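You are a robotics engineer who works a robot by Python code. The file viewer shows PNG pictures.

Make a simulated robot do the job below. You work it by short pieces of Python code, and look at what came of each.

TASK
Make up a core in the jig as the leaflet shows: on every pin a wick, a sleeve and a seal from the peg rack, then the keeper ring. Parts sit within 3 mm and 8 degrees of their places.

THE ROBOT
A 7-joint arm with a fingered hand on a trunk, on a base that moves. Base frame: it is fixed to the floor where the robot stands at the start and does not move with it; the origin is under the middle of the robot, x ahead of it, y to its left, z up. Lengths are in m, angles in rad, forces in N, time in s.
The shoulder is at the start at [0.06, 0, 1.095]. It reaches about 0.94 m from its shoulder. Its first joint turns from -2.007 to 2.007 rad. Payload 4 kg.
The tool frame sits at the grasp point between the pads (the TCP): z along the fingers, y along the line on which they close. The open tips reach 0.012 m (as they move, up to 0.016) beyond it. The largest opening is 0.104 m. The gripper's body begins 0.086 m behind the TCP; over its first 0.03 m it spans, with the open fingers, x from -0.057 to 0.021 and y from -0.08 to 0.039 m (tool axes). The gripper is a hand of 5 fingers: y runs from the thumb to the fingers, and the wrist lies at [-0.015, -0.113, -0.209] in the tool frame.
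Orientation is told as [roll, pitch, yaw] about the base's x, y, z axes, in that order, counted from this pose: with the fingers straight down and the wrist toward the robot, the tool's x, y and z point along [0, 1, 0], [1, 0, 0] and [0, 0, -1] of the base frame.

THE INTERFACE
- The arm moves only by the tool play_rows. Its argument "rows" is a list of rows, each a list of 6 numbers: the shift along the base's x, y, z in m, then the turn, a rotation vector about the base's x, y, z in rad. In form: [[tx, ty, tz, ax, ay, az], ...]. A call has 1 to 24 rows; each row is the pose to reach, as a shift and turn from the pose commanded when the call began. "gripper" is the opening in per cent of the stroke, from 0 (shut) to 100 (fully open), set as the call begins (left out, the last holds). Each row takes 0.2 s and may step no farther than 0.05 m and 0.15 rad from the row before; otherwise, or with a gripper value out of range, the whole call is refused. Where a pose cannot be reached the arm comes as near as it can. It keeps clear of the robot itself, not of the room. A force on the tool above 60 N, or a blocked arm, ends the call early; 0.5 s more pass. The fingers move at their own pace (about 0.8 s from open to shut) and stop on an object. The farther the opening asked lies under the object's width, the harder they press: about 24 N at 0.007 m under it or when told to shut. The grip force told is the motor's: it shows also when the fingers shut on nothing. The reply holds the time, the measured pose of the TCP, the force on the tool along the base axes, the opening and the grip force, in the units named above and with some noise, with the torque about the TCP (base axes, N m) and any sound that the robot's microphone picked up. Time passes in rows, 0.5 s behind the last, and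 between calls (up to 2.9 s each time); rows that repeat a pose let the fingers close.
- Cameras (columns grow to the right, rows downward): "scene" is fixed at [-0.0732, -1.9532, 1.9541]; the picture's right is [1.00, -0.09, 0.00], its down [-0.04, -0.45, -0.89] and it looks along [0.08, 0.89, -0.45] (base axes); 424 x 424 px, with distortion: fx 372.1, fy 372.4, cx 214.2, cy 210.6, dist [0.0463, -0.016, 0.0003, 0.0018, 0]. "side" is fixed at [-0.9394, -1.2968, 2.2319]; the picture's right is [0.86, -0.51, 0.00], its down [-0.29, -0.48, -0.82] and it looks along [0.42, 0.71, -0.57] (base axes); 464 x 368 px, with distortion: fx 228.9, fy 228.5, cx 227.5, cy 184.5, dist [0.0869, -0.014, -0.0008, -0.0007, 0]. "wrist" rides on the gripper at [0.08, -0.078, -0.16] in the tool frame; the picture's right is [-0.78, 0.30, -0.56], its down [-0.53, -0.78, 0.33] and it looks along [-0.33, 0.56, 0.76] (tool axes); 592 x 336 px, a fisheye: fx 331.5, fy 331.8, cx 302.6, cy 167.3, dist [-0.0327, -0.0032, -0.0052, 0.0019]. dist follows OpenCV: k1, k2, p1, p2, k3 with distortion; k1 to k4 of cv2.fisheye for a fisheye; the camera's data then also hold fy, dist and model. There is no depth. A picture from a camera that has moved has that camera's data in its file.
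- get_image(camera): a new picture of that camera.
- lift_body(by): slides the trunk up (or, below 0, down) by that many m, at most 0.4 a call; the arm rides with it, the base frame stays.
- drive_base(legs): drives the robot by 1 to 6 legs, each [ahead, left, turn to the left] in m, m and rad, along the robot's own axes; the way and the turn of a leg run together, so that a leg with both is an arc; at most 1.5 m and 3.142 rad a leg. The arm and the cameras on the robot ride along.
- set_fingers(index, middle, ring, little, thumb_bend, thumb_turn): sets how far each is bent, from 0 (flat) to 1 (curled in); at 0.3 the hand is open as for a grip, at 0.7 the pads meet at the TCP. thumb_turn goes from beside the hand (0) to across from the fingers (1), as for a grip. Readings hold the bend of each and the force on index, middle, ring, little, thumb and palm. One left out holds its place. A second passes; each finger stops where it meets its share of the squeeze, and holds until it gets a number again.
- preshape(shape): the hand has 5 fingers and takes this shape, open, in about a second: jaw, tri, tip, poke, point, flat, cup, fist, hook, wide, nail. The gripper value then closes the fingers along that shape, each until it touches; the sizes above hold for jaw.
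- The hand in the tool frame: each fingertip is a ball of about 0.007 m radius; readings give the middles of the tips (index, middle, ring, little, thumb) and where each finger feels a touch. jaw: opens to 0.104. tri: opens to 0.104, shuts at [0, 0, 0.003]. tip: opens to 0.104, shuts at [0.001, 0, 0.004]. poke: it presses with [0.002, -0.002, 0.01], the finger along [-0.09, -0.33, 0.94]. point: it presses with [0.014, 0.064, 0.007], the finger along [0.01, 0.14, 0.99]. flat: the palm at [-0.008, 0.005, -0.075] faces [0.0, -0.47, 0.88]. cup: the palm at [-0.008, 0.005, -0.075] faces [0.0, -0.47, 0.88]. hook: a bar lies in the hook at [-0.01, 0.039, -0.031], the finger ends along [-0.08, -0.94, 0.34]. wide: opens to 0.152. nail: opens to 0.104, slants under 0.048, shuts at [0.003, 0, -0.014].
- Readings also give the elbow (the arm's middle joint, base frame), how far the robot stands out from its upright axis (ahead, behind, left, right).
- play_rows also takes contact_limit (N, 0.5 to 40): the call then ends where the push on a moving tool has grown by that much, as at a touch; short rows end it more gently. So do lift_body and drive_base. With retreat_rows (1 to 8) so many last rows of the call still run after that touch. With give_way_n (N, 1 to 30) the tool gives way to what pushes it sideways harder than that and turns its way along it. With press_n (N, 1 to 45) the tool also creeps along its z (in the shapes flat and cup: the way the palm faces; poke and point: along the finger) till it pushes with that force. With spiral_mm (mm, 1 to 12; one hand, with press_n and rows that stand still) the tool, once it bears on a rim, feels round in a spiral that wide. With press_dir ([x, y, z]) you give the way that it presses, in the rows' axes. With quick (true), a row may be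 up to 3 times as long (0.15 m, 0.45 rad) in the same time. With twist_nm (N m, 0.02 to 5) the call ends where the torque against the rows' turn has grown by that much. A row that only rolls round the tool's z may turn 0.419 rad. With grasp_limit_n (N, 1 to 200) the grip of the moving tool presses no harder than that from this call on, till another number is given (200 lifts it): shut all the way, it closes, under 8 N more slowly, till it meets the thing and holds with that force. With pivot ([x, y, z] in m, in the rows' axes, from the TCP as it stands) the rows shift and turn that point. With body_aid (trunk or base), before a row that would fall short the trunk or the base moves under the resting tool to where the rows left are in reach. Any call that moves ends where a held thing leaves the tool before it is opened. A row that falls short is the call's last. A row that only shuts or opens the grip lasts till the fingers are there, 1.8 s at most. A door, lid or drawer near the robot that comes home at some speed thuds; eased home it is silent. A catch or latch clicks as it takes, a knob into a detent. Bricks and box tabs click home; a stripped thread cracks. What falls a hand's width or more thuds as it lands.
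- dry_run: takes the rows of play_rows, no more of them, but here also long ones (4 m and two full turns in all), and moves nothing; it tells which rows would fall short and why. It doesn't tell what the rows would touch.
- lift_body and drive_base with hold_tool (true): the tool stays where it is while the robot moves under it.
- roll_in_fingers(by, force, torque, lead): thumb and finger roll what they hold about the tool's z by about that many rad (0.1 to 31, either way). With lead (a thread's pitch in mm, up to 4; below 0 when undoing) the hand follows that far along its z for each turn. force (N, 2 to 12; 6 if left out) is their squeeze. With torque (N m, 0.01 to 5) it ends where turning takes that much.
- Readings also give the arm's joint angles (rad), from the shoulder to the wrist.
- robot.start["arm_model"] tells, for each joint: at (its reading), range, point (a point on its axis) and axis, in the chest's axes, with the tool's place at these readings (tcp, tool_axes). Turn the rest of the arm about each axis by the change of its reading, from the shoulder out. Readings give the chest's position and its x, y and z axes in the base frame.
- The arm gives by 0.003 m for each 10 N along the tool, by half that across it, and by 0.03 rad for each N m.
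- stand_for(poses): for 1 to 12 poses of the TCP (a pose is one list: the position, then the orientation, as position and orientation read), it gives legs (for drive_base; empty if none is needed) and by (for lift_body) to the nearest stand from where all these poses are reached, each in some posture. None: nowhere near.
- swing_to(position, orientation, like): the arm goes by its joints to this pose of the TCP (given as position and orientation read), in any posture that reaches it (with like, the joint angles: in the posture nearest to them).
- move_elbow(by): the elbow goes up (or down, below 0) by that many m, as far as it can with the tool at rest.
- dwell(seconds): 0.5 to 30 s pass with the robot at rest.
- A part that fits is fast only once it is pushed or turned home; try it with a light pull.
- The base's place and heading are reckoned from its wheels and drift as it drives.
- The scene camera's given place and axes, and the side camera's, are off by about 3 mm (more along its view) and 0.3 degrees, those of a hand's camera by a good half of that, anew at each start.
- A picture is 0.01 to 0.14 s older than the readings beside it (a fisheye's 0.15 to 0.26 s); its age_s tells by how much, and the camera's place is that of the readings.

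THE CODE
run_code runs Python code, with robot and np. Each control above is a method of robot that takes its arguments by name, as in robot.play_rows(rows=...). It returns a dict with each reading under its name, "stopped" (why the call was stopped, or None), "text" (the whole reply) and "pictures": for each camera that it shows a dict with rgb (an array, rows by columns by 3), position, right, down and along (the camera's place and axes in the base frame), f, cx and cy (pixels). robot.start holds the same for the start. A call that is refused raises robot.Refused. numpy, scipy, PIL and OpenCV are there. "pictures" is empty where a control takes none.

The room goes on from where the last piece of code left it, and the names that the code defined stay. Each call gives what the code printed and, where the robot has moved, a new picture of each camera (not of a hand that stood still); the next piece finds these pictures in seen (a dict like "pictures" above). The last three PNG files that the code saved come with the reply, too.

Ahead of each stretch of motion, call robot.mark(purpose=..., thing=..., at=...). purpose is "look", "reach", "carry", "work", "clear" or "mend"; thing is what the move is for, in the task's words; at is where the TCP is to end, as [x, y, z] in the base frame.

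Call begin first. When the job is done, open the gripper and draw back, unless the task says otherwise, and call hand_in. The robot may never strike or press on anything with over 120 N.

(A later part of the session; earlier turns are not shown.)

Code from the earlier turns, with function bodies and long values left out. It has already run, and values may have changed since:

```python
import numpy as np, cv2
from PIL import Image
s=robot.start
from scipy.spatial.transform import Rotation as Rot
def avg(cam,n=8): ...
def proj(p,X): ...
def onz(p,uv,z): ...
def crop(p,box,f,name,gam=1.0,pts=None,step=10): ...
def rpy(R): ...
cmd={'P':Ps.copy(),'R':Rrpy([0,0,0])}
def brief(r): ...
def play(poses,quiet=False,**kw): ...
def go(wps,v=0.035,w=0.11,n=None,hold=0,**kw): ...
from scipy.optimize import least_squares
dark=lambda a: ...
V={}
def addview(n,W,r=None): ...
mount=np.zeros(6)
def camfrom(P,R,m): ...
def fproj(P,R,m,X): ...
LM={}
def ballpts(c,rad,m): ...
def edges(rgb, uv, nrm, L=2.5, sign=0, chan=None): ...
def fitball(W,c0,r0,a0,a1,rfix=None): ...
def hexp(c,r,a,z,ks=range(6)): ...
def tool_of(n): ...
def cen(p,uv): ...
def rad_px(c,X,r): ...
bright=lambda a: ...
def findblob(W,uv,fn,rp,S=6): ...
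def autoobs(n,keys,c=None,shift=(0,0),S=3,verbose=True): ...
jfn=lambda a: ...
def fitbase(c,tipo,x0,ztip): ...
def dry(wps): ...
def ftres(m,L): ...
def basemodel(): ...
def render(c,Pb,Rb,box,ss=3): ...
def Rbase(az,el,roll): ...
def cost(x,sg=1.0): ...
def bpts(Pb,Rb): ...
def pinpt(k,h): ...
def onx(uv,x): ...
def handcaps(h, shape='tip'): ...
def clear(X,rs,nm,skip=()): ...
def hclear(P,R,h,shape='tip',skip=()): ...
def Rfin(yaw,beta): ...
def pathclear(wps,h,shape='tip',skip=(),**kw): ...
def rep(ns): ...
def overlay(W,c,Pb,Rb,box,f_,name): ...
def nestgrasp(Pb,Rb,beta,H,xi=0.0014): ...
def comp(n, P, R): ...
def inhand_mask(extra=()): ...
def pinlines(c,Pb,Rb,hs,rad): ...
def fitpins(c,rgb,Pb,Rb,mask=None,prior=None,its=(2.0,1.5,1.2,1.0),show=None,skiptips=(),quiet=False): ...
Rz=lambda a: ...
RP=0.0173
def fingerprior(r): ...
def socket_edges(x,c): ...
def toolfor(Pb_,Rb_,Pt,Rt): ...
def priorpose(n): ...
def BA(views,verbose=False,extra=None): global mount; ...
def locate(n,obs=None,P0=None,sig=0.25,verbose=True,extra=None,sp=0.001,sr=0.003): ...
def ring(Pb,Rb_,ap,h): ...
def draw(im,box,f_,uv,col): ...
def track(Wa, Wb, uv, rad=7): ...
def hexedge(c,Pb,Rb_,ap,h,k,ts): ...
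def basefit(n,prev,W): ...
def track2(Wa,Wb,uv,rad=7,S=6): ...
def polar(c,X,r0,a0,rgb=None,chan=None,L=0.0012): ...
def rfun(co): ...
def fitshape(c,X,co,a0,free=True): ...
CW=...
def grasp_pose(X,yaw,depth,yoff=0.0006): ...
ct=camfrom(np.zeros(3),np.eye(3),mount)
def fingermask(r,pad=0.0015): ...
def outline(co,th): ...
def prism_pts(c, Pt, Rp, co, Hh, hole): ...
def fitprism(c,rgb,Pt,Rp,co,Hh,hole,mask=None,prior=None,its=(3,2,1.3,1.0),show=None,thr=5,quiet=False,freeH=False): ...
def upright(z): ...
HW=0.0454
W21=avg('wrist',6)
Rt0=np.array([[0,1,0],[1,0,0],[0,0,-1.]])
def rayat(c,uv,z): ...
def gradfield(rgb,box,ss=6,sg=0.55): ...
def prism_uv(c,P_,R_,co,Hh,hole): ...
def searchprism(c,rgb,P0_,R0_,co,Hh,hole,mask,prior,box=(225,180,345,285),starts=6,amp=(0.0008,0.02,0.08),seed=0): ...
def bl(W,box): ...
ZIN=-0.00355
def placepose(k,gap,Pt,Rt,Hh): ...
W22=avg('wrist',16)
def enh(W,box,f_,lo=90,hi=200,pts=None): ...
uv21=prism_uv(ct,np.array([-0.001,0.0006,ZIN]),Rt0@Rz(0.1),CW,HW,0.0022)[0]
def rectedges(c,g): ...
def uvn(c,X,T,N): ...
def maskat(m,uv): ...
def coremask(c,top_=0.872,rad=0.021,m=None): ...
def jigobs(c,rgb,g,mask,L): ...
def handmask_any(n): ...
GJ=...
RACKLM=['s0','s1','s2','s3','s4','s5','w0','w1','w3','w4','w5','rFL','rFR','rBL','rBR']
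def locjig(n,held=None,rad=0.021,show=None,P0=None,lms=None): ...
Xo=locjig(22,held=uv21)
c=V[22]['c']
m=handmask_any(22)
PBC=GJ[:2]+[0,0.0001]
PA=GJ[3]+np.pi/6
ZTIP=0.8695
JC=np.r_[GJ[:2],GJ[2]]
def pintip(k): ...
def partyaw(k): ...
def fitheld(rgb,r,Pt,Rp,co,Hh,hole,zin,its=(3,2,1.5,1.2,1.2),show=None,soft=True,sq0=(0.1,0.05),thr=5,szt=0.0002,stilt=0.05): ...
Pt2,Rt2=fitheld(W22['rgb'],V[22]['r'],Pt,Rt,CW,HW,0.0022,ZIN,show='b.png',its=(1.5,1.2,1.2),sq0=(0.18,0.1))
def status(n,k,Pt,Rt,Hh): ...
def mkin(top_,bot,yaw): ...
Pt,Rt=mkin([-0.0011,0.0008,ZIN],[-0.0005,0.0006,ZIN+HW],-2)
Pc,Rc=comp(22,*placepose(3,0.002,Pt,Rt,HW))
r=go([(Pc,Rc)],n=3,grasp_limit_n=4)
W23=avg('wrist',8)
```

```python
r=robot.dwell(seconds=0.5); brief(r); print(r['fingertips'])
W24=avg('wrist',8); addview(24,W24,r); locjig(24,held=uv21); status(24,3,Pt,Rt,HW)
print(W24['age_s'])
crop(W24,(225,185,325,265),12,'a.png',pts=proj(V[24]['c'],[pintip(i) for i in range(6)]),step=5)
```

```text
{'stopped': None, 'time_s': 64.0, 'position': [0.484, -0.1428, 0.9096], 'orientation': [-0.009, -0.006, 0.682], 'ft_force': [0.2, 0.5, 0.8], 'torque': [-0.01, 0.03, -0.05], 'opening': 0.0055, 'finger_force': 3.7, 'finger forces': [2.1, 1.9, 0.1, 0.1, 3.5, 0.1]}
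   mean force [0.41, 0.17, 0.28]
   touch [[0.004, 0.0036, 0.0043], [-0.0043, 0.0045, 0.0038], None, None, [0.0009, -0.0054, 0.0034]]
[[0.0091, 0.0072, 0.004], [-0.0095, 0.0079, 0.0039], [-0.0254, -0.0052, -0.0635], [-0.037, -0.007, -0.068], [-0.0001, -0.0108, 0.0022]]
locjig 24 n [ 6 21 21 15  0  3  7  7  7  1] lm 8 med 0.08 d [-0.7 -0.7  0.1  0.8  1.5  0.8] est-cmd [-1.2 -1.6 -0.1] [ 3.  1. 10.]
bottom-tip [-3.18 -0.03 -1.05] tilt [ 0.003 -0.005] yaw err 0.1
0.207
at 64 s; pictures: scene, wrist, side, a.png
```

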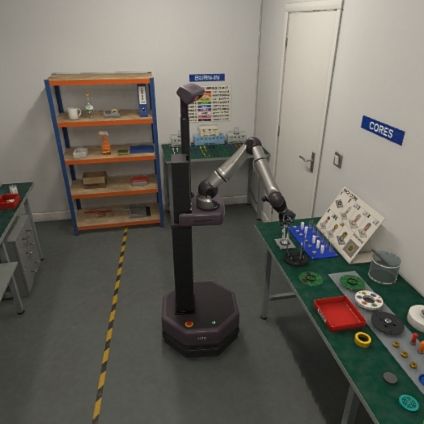

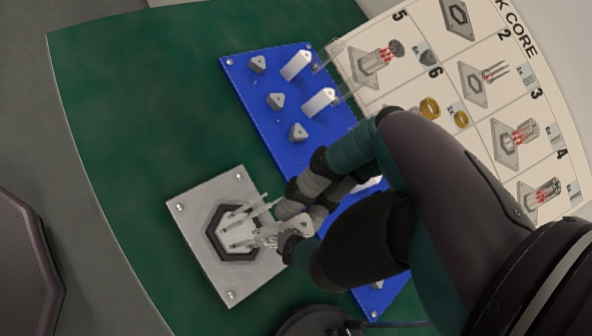

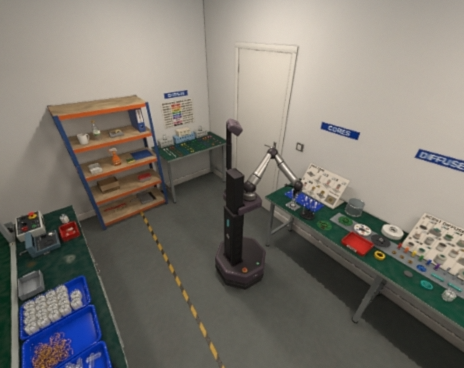

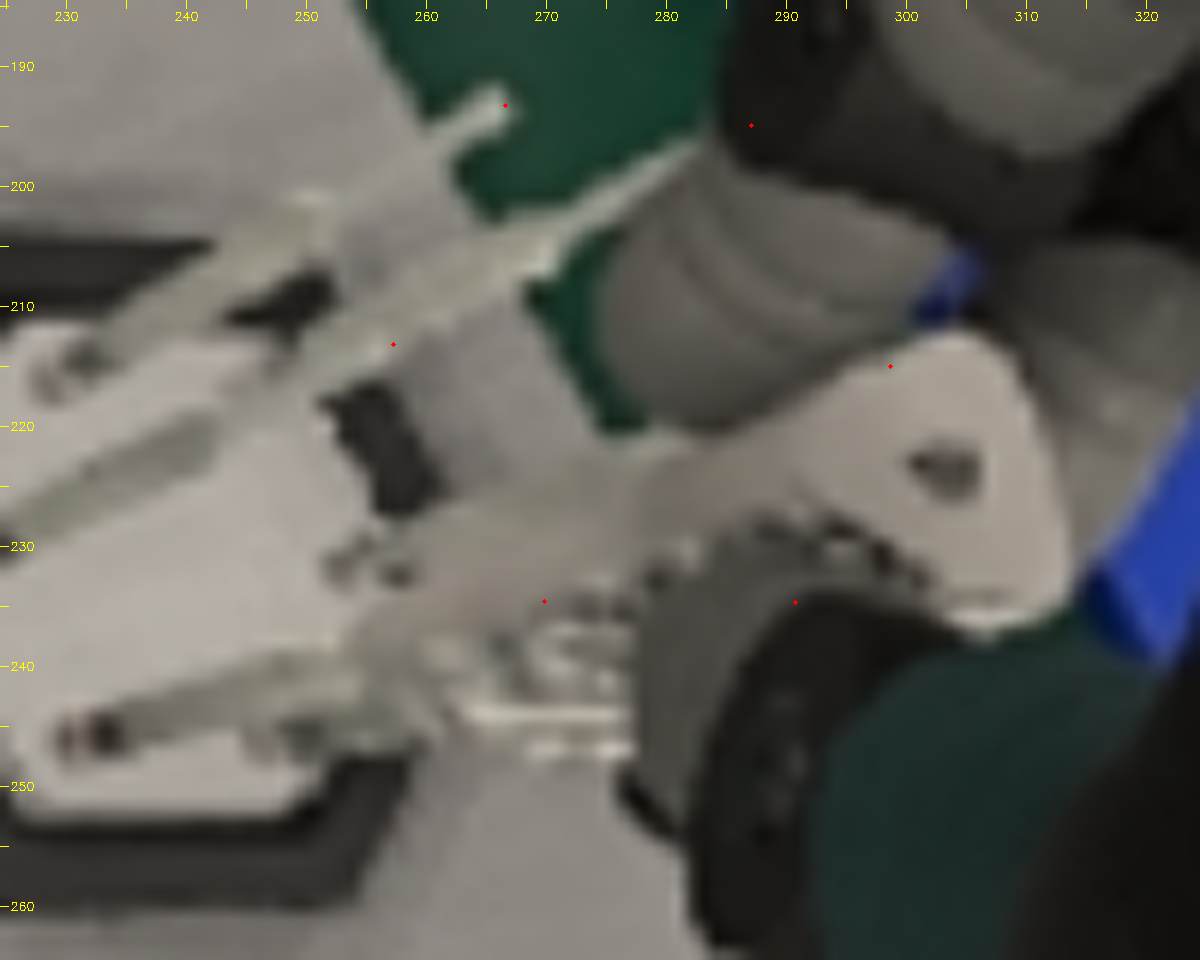

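```python
P0=cmd['P'].copy(); d=np.array([0.0030,0.0002,0])
ps=[(P0+d*0.6,cmd['R']),(P0+d,cmd['R'])]+[(P0+d-[0,0,z],cmd['R']) for z in (0.001,0.003,0.006,0.010,0.014,0.017,0.018,0.018)]
r=play(ps,contact_limit=1.5)
print(r['fingertips'])
W25=avg('wrist',8); addview(25,W25,r); locjig(25,held=uv21); status(25,3,Pt,Rt,HW)
crop(W25,(225,185,325,265),12,'a.png',pts=proj(V[25]['c'],[pintip(i) for i in range(6)]),step=5)
```

```text
{'stopped': "stopped in row 5: the force on the tool changed by as much as was asked; the commanded pose now lies on the row's line, as far along as the tool got", 'time_s': 65.6, 'position': [0.4881, -0.1443, 0.9088], 'orientation': [-0.009, -0.006, 0.682], 'ft_force': [0.5, -0.1, 0.4], 'torque': [0.01, 0.01, 0.01], 'opening': 0.0057, 'finger_force': 3.9, 'finger forces': [2.3, 1.9, 0.1, 0.0, 3.6, 0.0]}
   touch [[0.0046, 0.0033, 0.0035], [-0.0045, 0.0054, 0.0034], None, None, [0.0001, -0.0047, 0.0033]]
   joints allow a turn about the tool's z of [1.396, -4.887]
   stopped in row 5 the force on the tool changed by as much as was asked; the commanded pose now lies on the row's line, as far along as the tool got
[[0.0091, 0.0072, 0.004], [-0.0095, 0.0079, 0.0039], [-0.0254, -0.0052, -0.0635], [-0.037, -0.007, -0.068], [-0.0001, -0.0108, 0.0022]]
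locjig 25 n [ 6 21 21 15  0  3  7  7  7  1] lm 8 med 0.08 d [-0.9 -0.3  0.6  0.5  1.3  0.8] est-cmd [-2.1  0.4  0.9] [ 3.  2. 10.]
bottom-tip [ 0.5   0.14 -1.6 ] tilt [ 0.004 -0.005] yaw err 0.1
at 66 s; pictures: scene, wrist, side, a.png
```

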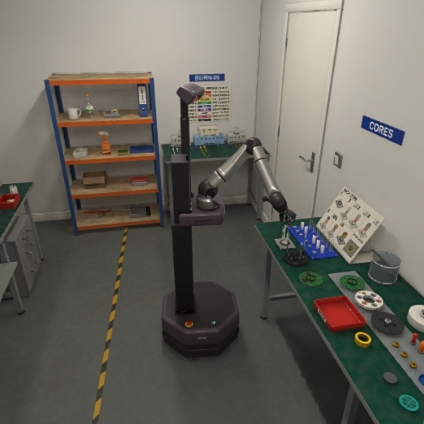

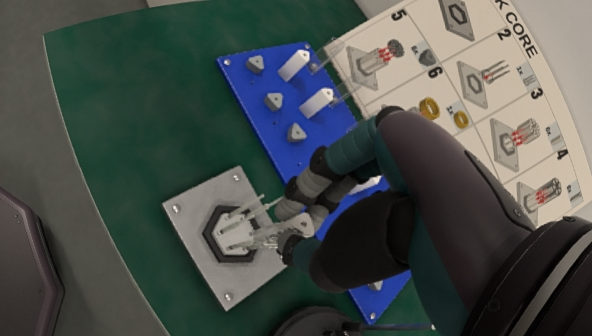

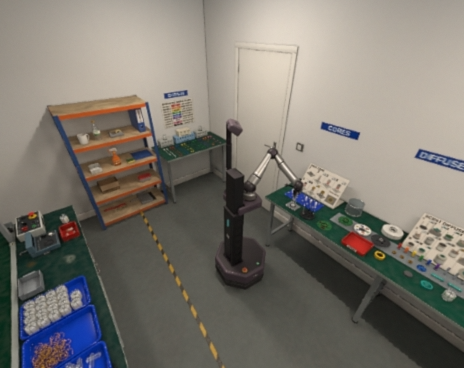

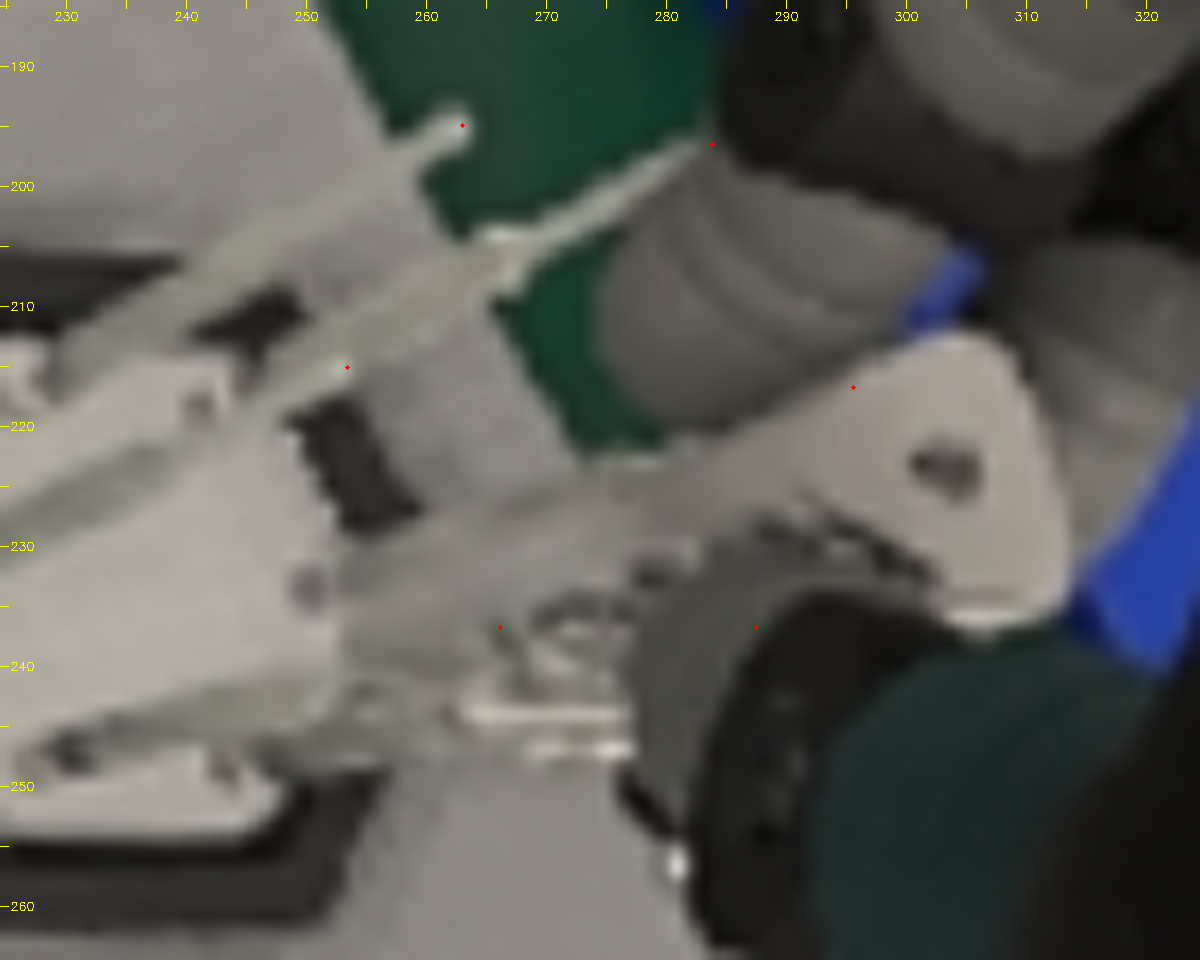

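```python
robot.mark(purpose='look',thing='wick',at=[0.5,-0.146,0.955])
Pret=cmd['P'].copy()
r=go([(Pret+[0,0,0.012],None),(Pret+[0.014,-0.002,0.046],None)],v=0.02,hold=1)
W26=avg('wrist',8); addview(26,W26,r)
Pt,Rt=fitheld(W26['rgb'],r,Pt,Rt,CW,HW,0.0022,ZIN,show='a.png')
Image.fromarray(np.vstack([crop(W,(240,200,320,255),14,None,step=5,gam=0.8) for W in(W21,W26)])).save('b.png')
```

```text
{'stopped': None, 'time_s': 66.9, 'position': [0.5002, -0.1448, 0.956], 'orientation': [-0.009, -0.006, 0.682], 'ft_force': [0.3, 0.7, 0.7], 'torque': [0.03, -0.04, 0.02], 'opening': 0.0057, 'finger_force': 4.3, 'finger forces': [2.4, 2.0, 0.0, 0.0, 3.7, 0.1]}
   touch [[0.0041, 0.0033, 0.0043], [-0.0043, 0.0054, 0.0042], None, None, [0.0005, -0.005, 0.0032]]
   joints allow a turn about the tool's z of [1.571, -4.887]
held n [ 2 33 26 14 15] med 0.2 top [-1.12  1.56 -3.58] bottom [-0.27 -1.89 41.68] yaw 1.1 +- 1.4 sq [ 0.22  0.25 -0.  ]
at 67 s; pictures: scene, wrist, side, a.png, b.png
```

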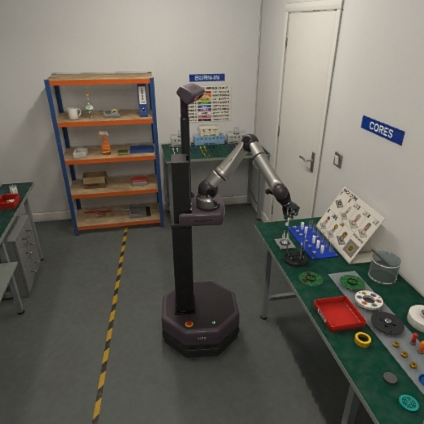

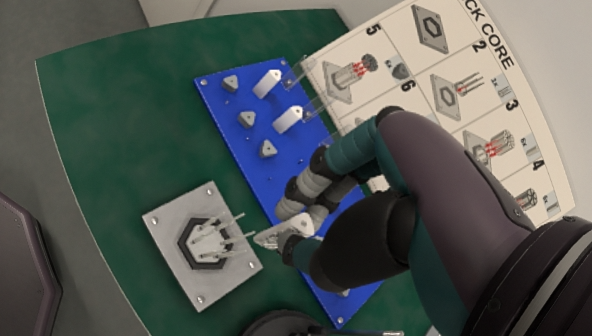

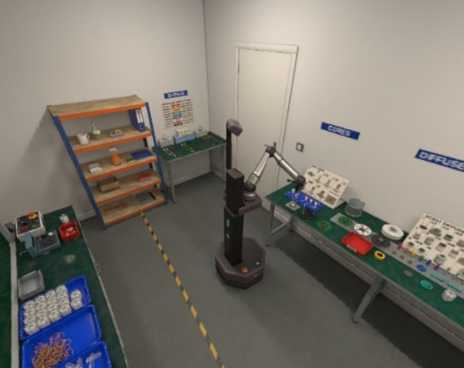

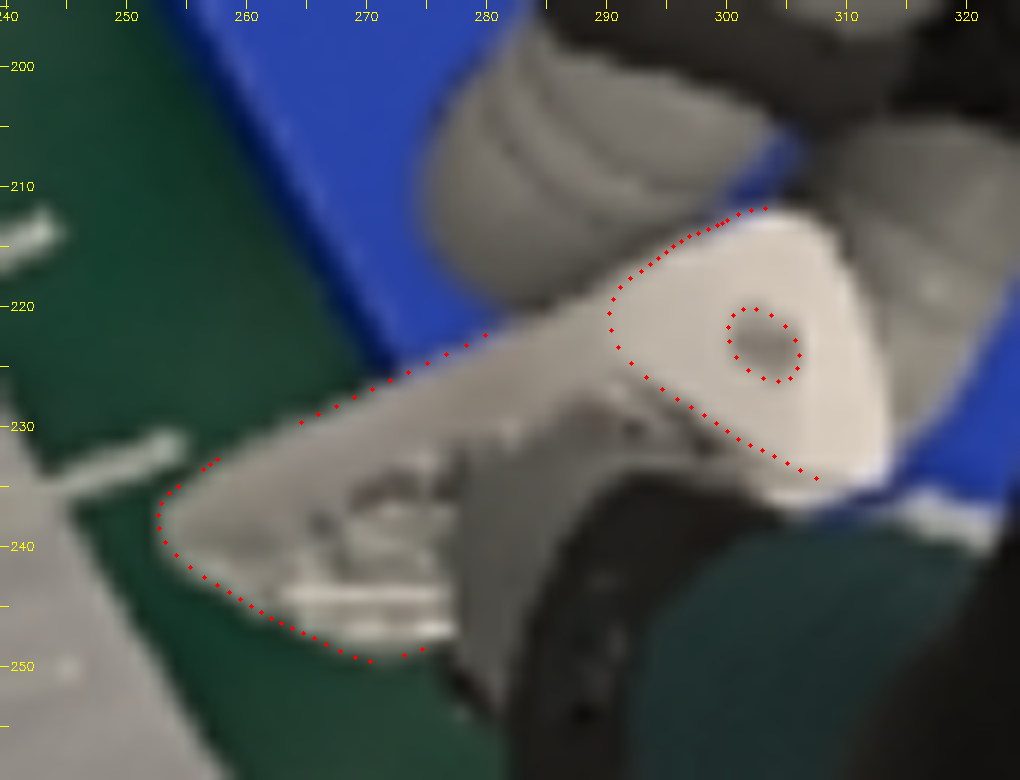

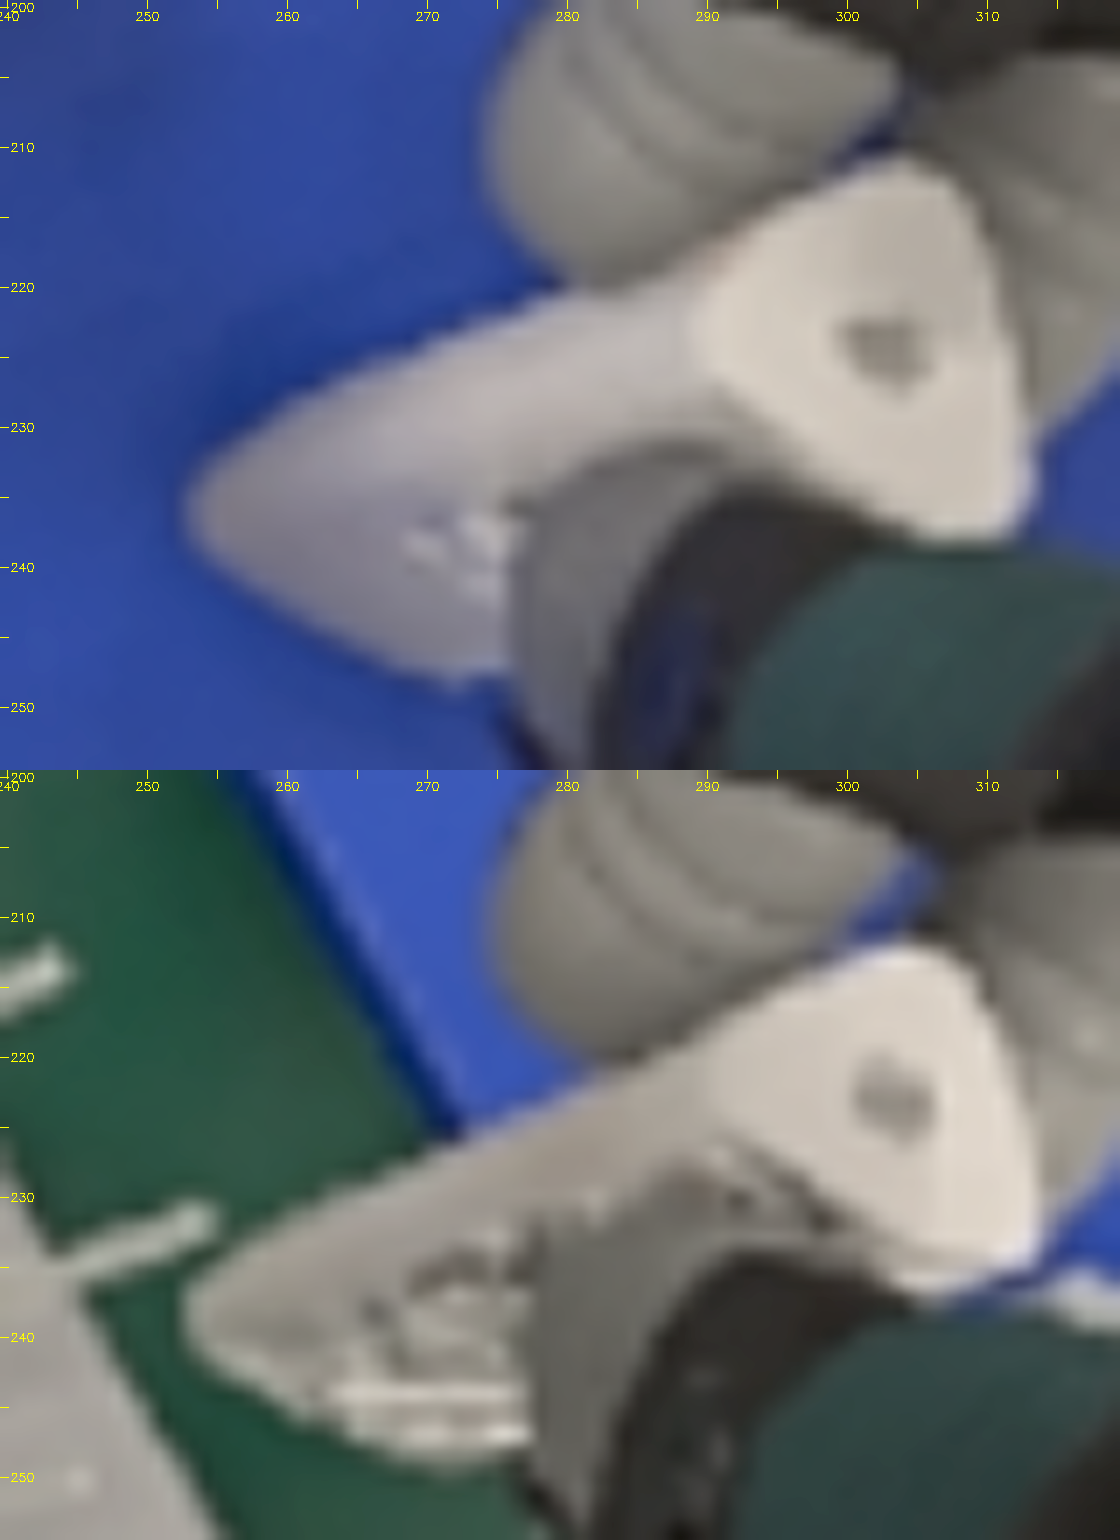

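```python
ZIN=-0.0051
Pt,Rt=fitheld(W26['rgb'],r,Pt+np.array([0.0007,-0.0007,-0.0015]),Rt,CW,HW,0.0022,ZIN,sq0=(.22,.24),its=(1.5,1.2,1.2))
def heldhull(Pt,Rt,co,Hh): return prism_uv(ct,Pt,Rt,np.array(co)*1.1,Hh,0)[0]
locjig(26,held=heldhull(Pt,Rt,CW,HW))
Pc,Rc=comp(26,*placepose(3,0.003,Pt,Rt,HW)); print(Pc,np.degrees(rpy(Rc)))
robot.mark(purpose='carry',thing='wick',at=[float(Pc[0]),float(Pc[1]),0.885])
r=go([(Pc+[0,0,0.012],Rc),(Pc,Rc)],v=0.015,hold=2)
W27=avg('wrist',6); addview(27,W27,r); locjig(27,held=heldhull(Pt,Rt,CW,HW)); status(27,3,Pt,Rt,HW)
crop(W27,(225,185,325,265),12,'a.png',pts=proj(V[27]['c'],[pintip(i) for i in range(6)]),step=5)
```

```text
held n [ 2 33 26 14 15] med 0.21 top [-0.37  0.77 -5.12] bottom [ 0.24 -2.42 40.16] yaw 1.3 +- 1.4 sq [0.24 0.25 0.01]
locjig 26 n [ 9 21 21 21  0  2  7  7  7  1] lm 8 med 0.1 d [ 0.1 -1.6 -1.5  0.3 -0.9  0.4] est-cmd [-3.1  0.6 -0.6] [ 2. -0. 10.]
[ 0.4892 -0.1448  0.9133] [-0.8467 -3.9681 35.1555]
{'stopped': None, 'time_s': 68.1, 'position': [0.4873, -0.1445, 0.9137], 'orientation': [-0.012, -0.072, 0.631], 'ft_force': [2.0, -0.2, 0.1], 'torque': [0.04, 0.01, 0.01], 'opening': 0.0059, 'finger_force': 4.2, 'finger forces': [2.3, 1.6, 0.0, 0.0, 3.0, 0.0]}
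   mean force [0.21, -0.12, -0.22]
   touch [[0.0036, 0.0039, 0.0035], [-0.0047, 0.0052, 0.004], None, None, [0.0014, -0.0052, 0.0033]]
   joints allow a turn about the tool's z of [4.712, -4.887]
locjig 27 n [ 6 21 21 17  0  3  7  7  7  1] lm 8 med 0.12 d [-0.4 -0.5  0.2  2.   1.7  0.1] est-cmd [-2.3  0.1  0.8] [ 6.  2. 16.]
bottom-tip [ 0.74 -0.39  4.33] tilt [ 0.002 -0.004] yaw err 0.4
at 68 s; pictures: scene, wrist, side, a.png
```

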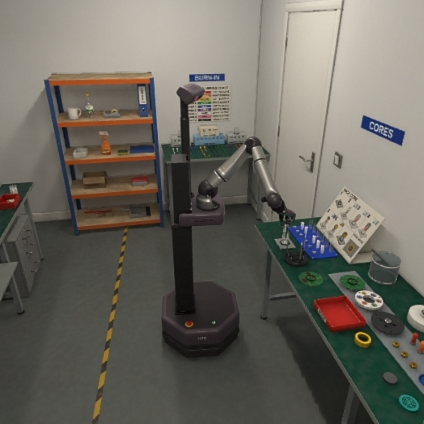

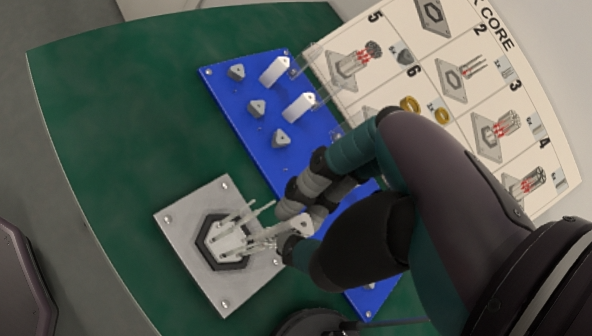

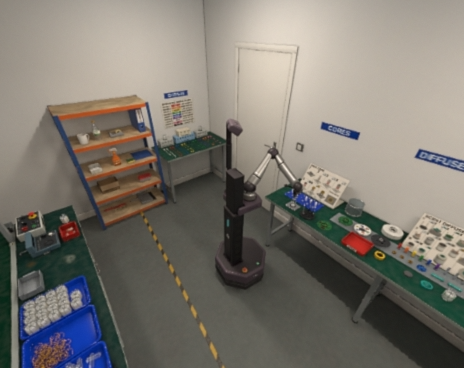

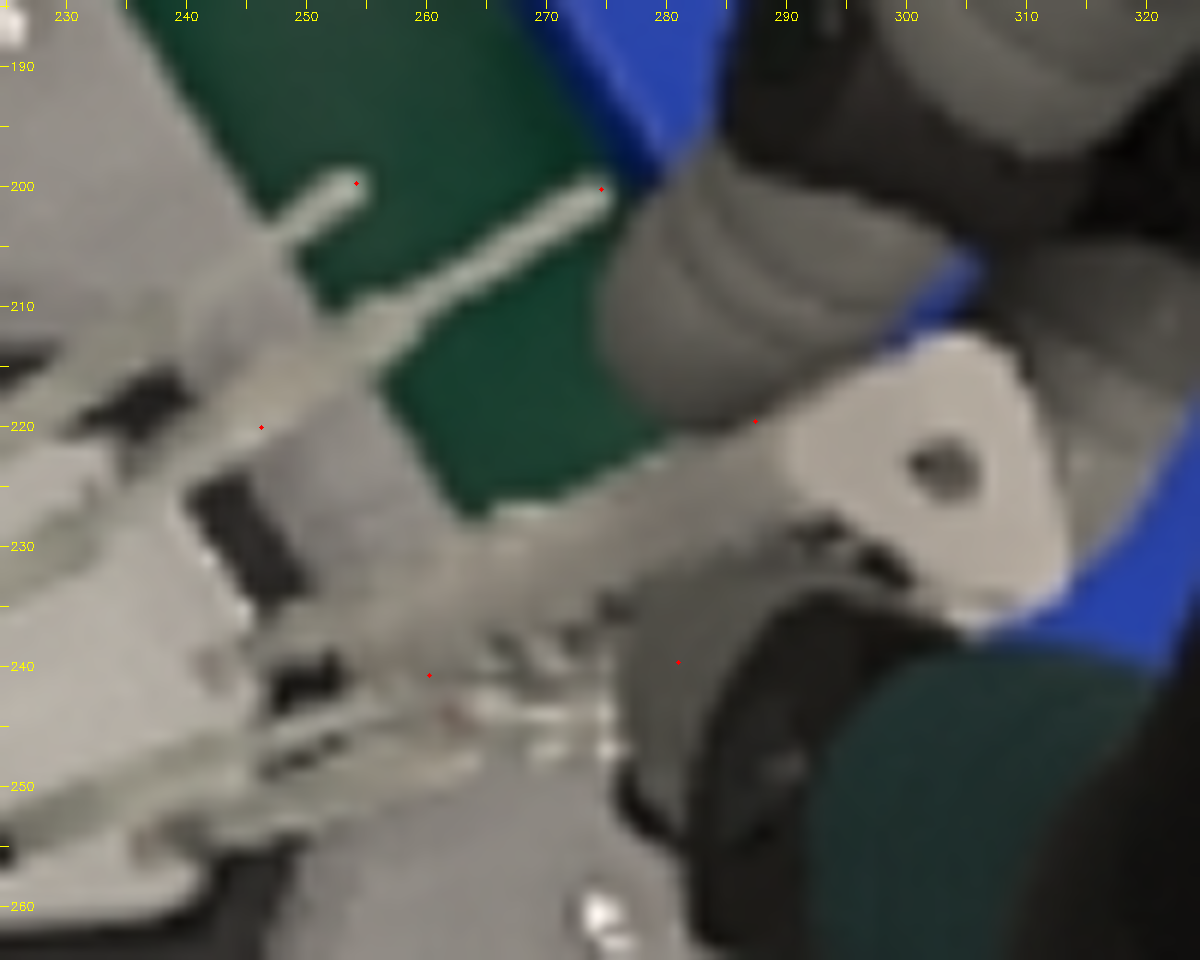

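```python
import inspect
crop(V[27]['W']['rgb'],(200,130,400,330),5,'a.png')
print(V[27]['r']['text'])
```

```text
time_s: 68.1
position: [0.4873, -0.1445, 0.9137]
orientation: [-0.012, -0.072, 0.631]
ft_force: [2.0, -0.2, 0.1]
mean force: [0.21, -0.12, -0.22]
torque: [0.04, 0.01, 0.01]
opening: 0.0059
finger_force: 4.2
shape: tri
bend: [0.7, 0.69, 1.0, 1.0, 0.66, 1.0]
finger forces: [2.3, 1.6, 0.0, 0.0, 3.0, 0.0]
fingertips: [[0.0091, 0.0072, 0.004], [-0.0095, 0.0079, 0.0039], [-0.0252, -0.0048, -0.0625], [-0.037, -0.007, -0.068], [-0.0001, -0.0108, 0.0022]]
touch: [[0.0036, 0.0039, 0.0035], [-0.0047, 0.0052, 0.004], -, -, [0.0014, -0.0052, 0.0033]]
joint angles: [-0.124, 0.812, -0.956, 1.913, -1.566, -1.258, 0.874]
elbow: [0.3106, 0.0308, 1.3334]
joints allow a turn about the tool's z of: [4.712, -4.887]
trunk travel left (down, up): [-0.672, 0.318]
robot x, y, heading: [0.0017, -0.0054, -0.003]
stands out: [0.538, 0.276, 0.276, 0.286]
chest position: [0.0022, 0.0009, 1.092]
chest axes: [[1.0, 0.0, -0.0016], [0.0, 1.0, -0.0002], [0.0016, 0.0002, 1.0]]
at 68 s; pictures: a.png
```

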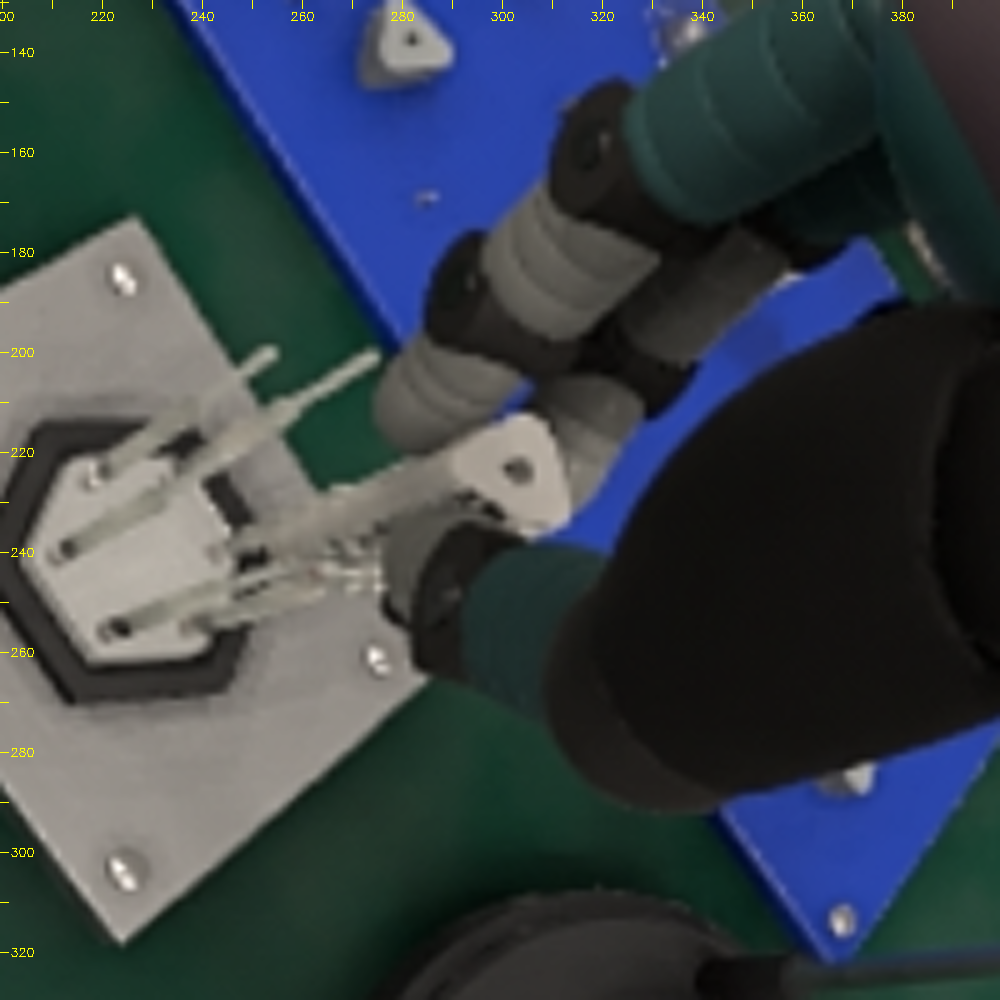

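```python
P0=cmd['P'].copy(); R0=cmd['R'].copy()
robot.mark(purpose='carry',thing='wick',at=[float(x) for x in P0+[-0.0007,0.0004,-0.035]])
d=np.array([-0.0008,0.0004,0])
ps=[(P0+d+[0,0,-z],R0) for z in (0.001,0.003,0.005,0.007,0.010,0.014,0.018,0.022,0.022)]
r=play(ps,contact_limit=2.0)
print(r['text'])
W=avg('wrist',6); addview(28,W,r); crop(W['rgb'],(200,130,400,330),5,'a.png')
```

```text
{'stopped': None, 'time_s': 70.4, 'position': [0.4873, -0.1424, 0.8919], 'orientation': [-0.011, -0.07, 0.629], 'ft_force': [-0.5, 0.3, 0.1], 'torque': [-0.01, 0.02, 0.04], 'opening': 0.0056, 'finger_force': 4.5, 'finger forces': [2.0, 2.3, 0.0, 0.1, 3.4, 0.0]}
   touch [[0.0047, 0.0042, 0.0038], [-0.0051, 0.0042, 0.0025], None, None, [0.0003, -0.0055, 0.0029]]
   joints allow a turn about the tool's z of [4.712, -4.887]
time_s: 70.4
position: [0.4873, -0.1424, 0.8919]
orientation: [-0.011, -0.07, 0.629]
ft_force: [-0.5, 0.3, 0.1]
torque: [-0.01, 0.02, 0.04]
opening: 0.0056
finger_force: 4.5
shape: tri
bend: [0.7, 0.7, 1.0, 1.0, 0.66, 1.0]
finger forces: [2.0, 2.3, 0.0, 0.1, 3.4, 0.0]
fingertips: [[0.0078, 0.0061, 0.0039], [-0.0081, 0.0084, 0.0032], [-0.0252, -0.0048, -0.0625], [-0.037, -0.007, -0.068], [-0.0015, -0.0118, 0.002]]
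touch: [[0.0047, 0.0042, 0.0038], [-0.0051, 0.0042, 0.0025], -, -, [0.0003, -0.0055, 0.0029]]
joint angles: [-0.103, 0.853, -0.92, 1.918, -1.522, -1.248, 0.831]
elbow: [0.3248, 0.0262, 1.3248]
joints allow a turn about the tool's z of: [4.712, -4.887]
trunk travel left (down, up): [-0.672, 0.318]
robot x, y, heading: [0.0017, -0.0054, -0.003]
stands out: [0.538, 0.276, 0.276, 0.287]
chest position: [0.0021, 0.0009, 1.092]
chest axes: [[1.0, 0.0, -0.0014], [0.0, 1.0, -0.0002], [0.0014, 0.0002, 1.0]]
at 70 s; pictures: scene, wrist, side, a.png
```

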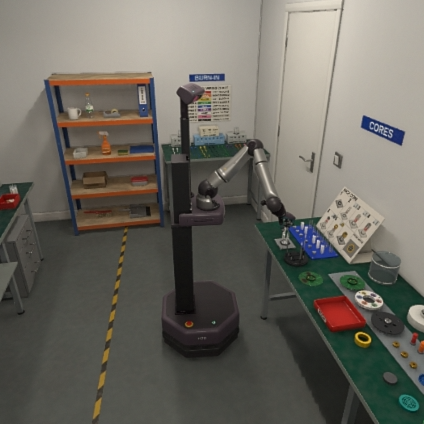

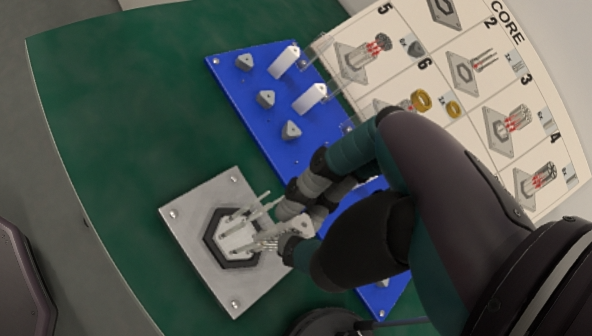

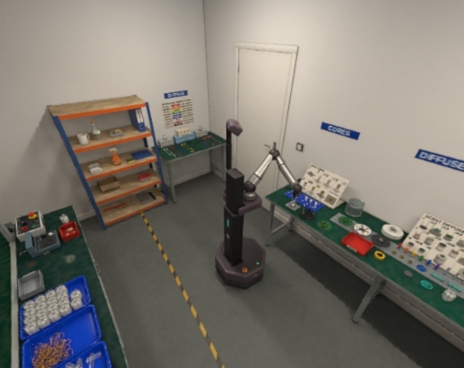

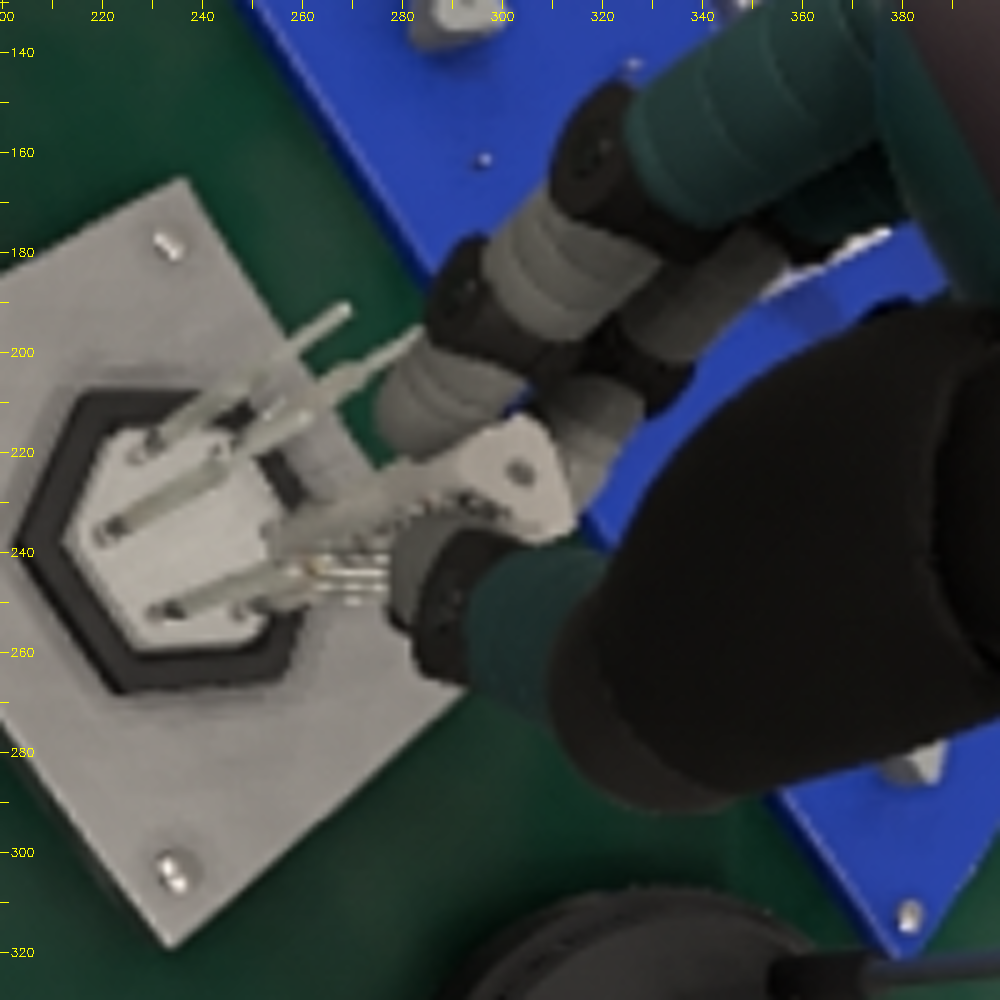

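```python
print(RACKLM)
locjig(28,held=heldhull(Pt,Rt,CW,HW),rad=0.024)
Pt2,Rt2=fitheld(V[28]['W']['rgb'],r,Pt,Rt,CW,HW,0.0022,ZIN,show='b.png',sq0=(0.2,0.1))
status(28,3,Pt,Rt,HW); status(28,3,Pt2,Rt2,HW)
c=V[28]['c']
pts=np.vstack([proj(c,np.array([pintip(k)-[0,0,z] for z in (0,0.01,0.027,0.05,0.075)])) for k in range(6)])
crop(V[28]['W']['rgb'],(210,180,330,275),9,'a.png',pts=pts)
crop(V[28]['W']['rgb'],(210,180,330,275),9,'c.png')
```

```text
['s0', 's1', 's2', 's3', 's4', 's5', 'w0', 'w1', 'w3', 'w4', 'w5', 'rFL', 'rFR', 'rBL', 'rBR']
locjig 28 n [0 5 5 5 0 0 4 5 3 0] lm 4 med 0.73 d [ -0.4  -1.9  -1.1  -5.4   0.8 -85.4] est-cmd [-1.3 -0.3  0. ] [  0. -33. 237.]
held n [ 3 34 29  6 15] med 0.3 top [-0.68  0.32 -5.19] bottom [ 1.75 -1.94 40.09] yaw 2.8 +- 1.5 sq [0.25 0.27 0.13]
bottom-tip [  2.36  -0.38 -18.38] tilt [-0.033 -0.002] yaw err 13.0
bottom-tip [  1.53   0.98 -18.31] tilt [-0.016 -0.044] yaw err 14.6
at 70 s; pictures: b.png, a.png, c.png
```

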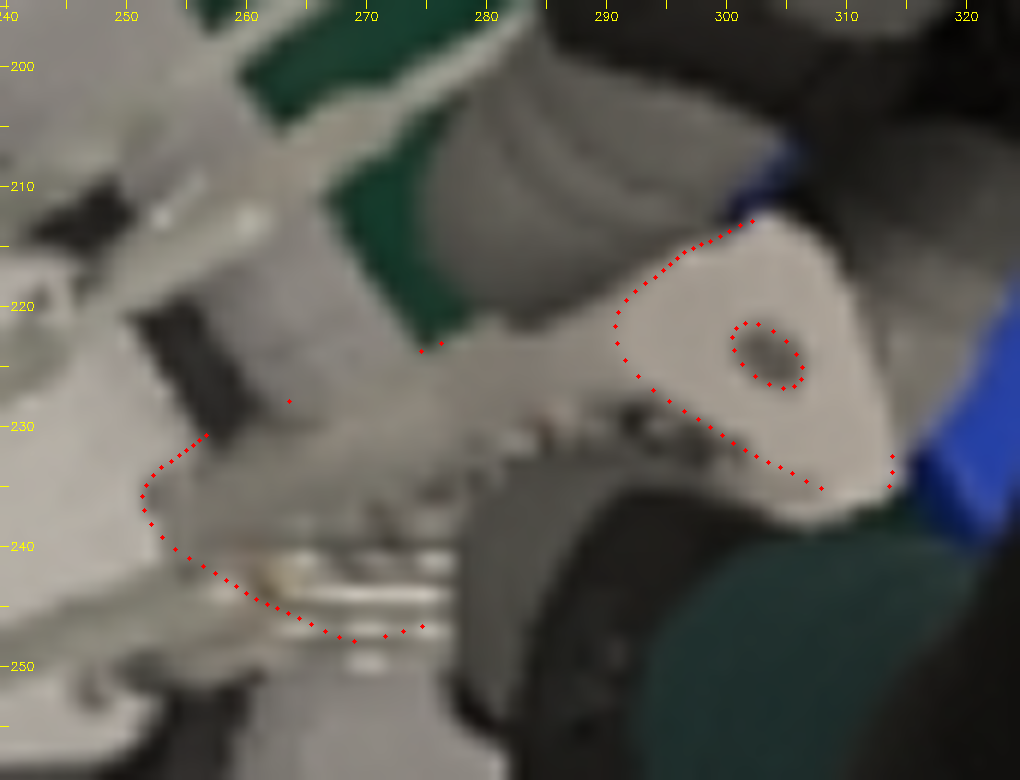

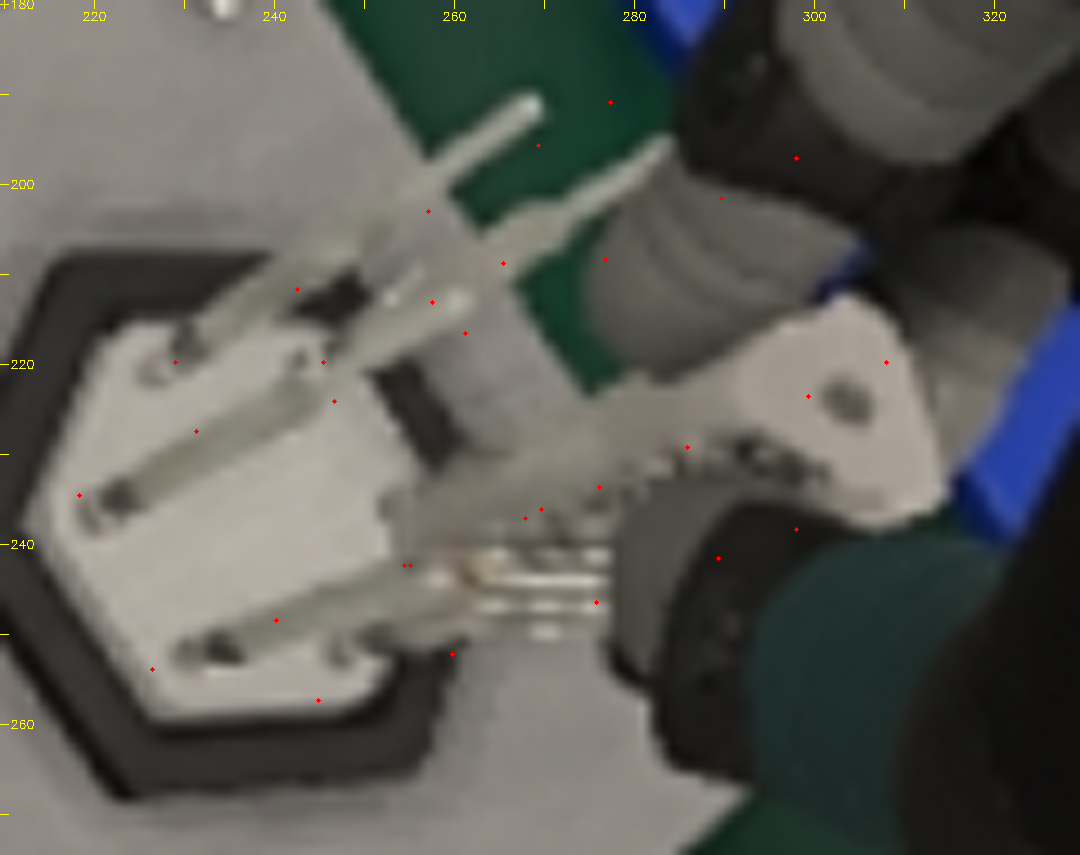

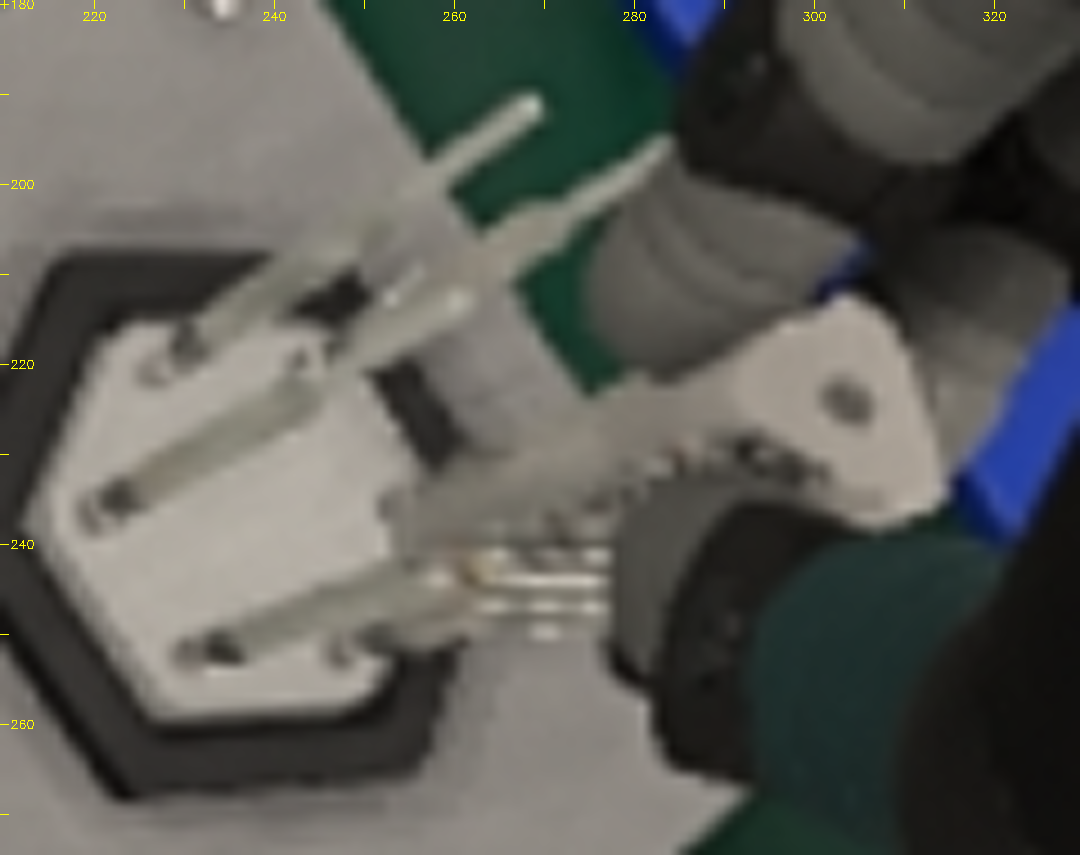

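```python
R0=np.array([[0,1,0],[1,0,0],[0,0,-1.]])
print(np.degrees(rpy(cmd['R'])))
locjig(28,held=heldhull(Pt,Rt,CW,HW),rad=0.024)
status(28,3,Pt,Rt,HW); status(28,3,Pt2,Rt2,HW)
def showpins(n,box=(210,180,330,275),f_=9,name='a.png',extra=None):
    c=V[n]['c']
    pts=np.vstack([proj(c,np.array([pintip(k)-[0,0,z] for z in (0,0.01,0.027,0.05,0.075)])) for k in range(6)])
    if extra is not None: pts=np.vstack([pts,extra])
    crop(V[n]['W']['rgb'],box,f_,name,pts=pts)
showpins(28)
print(r['fingertips'])
```

```text
[-0.8467 -3.9681 35.1555]
locjig 28 n [ 5 21 21 14  0  1  7  7  7  0] lm 7 med 0.08 d [-0.4 -1.1  0.4  2.7  0.7  0.2] est-cmd [-1.4  0.4  1.5] [ 6.  2. 16.]
bottom-tip [  0.88   0.31 -16.93] tilt [ 0.002 -0.004] yaw err 0.3
bottom-tip [  0.37   1.81 -16.83] tilt [ 0.01  -0.048] yaw err 1.9
[[0.0078, 0.0061, 0.0039], [-0.0081, 0.0084, 0.0032], [-0.0252, -0.0048, -0.0625], [-0.037, -0.007, -0.068], [-0.0015, -0.0118, 0.002]]
at 70 s; pictures: a.png
```

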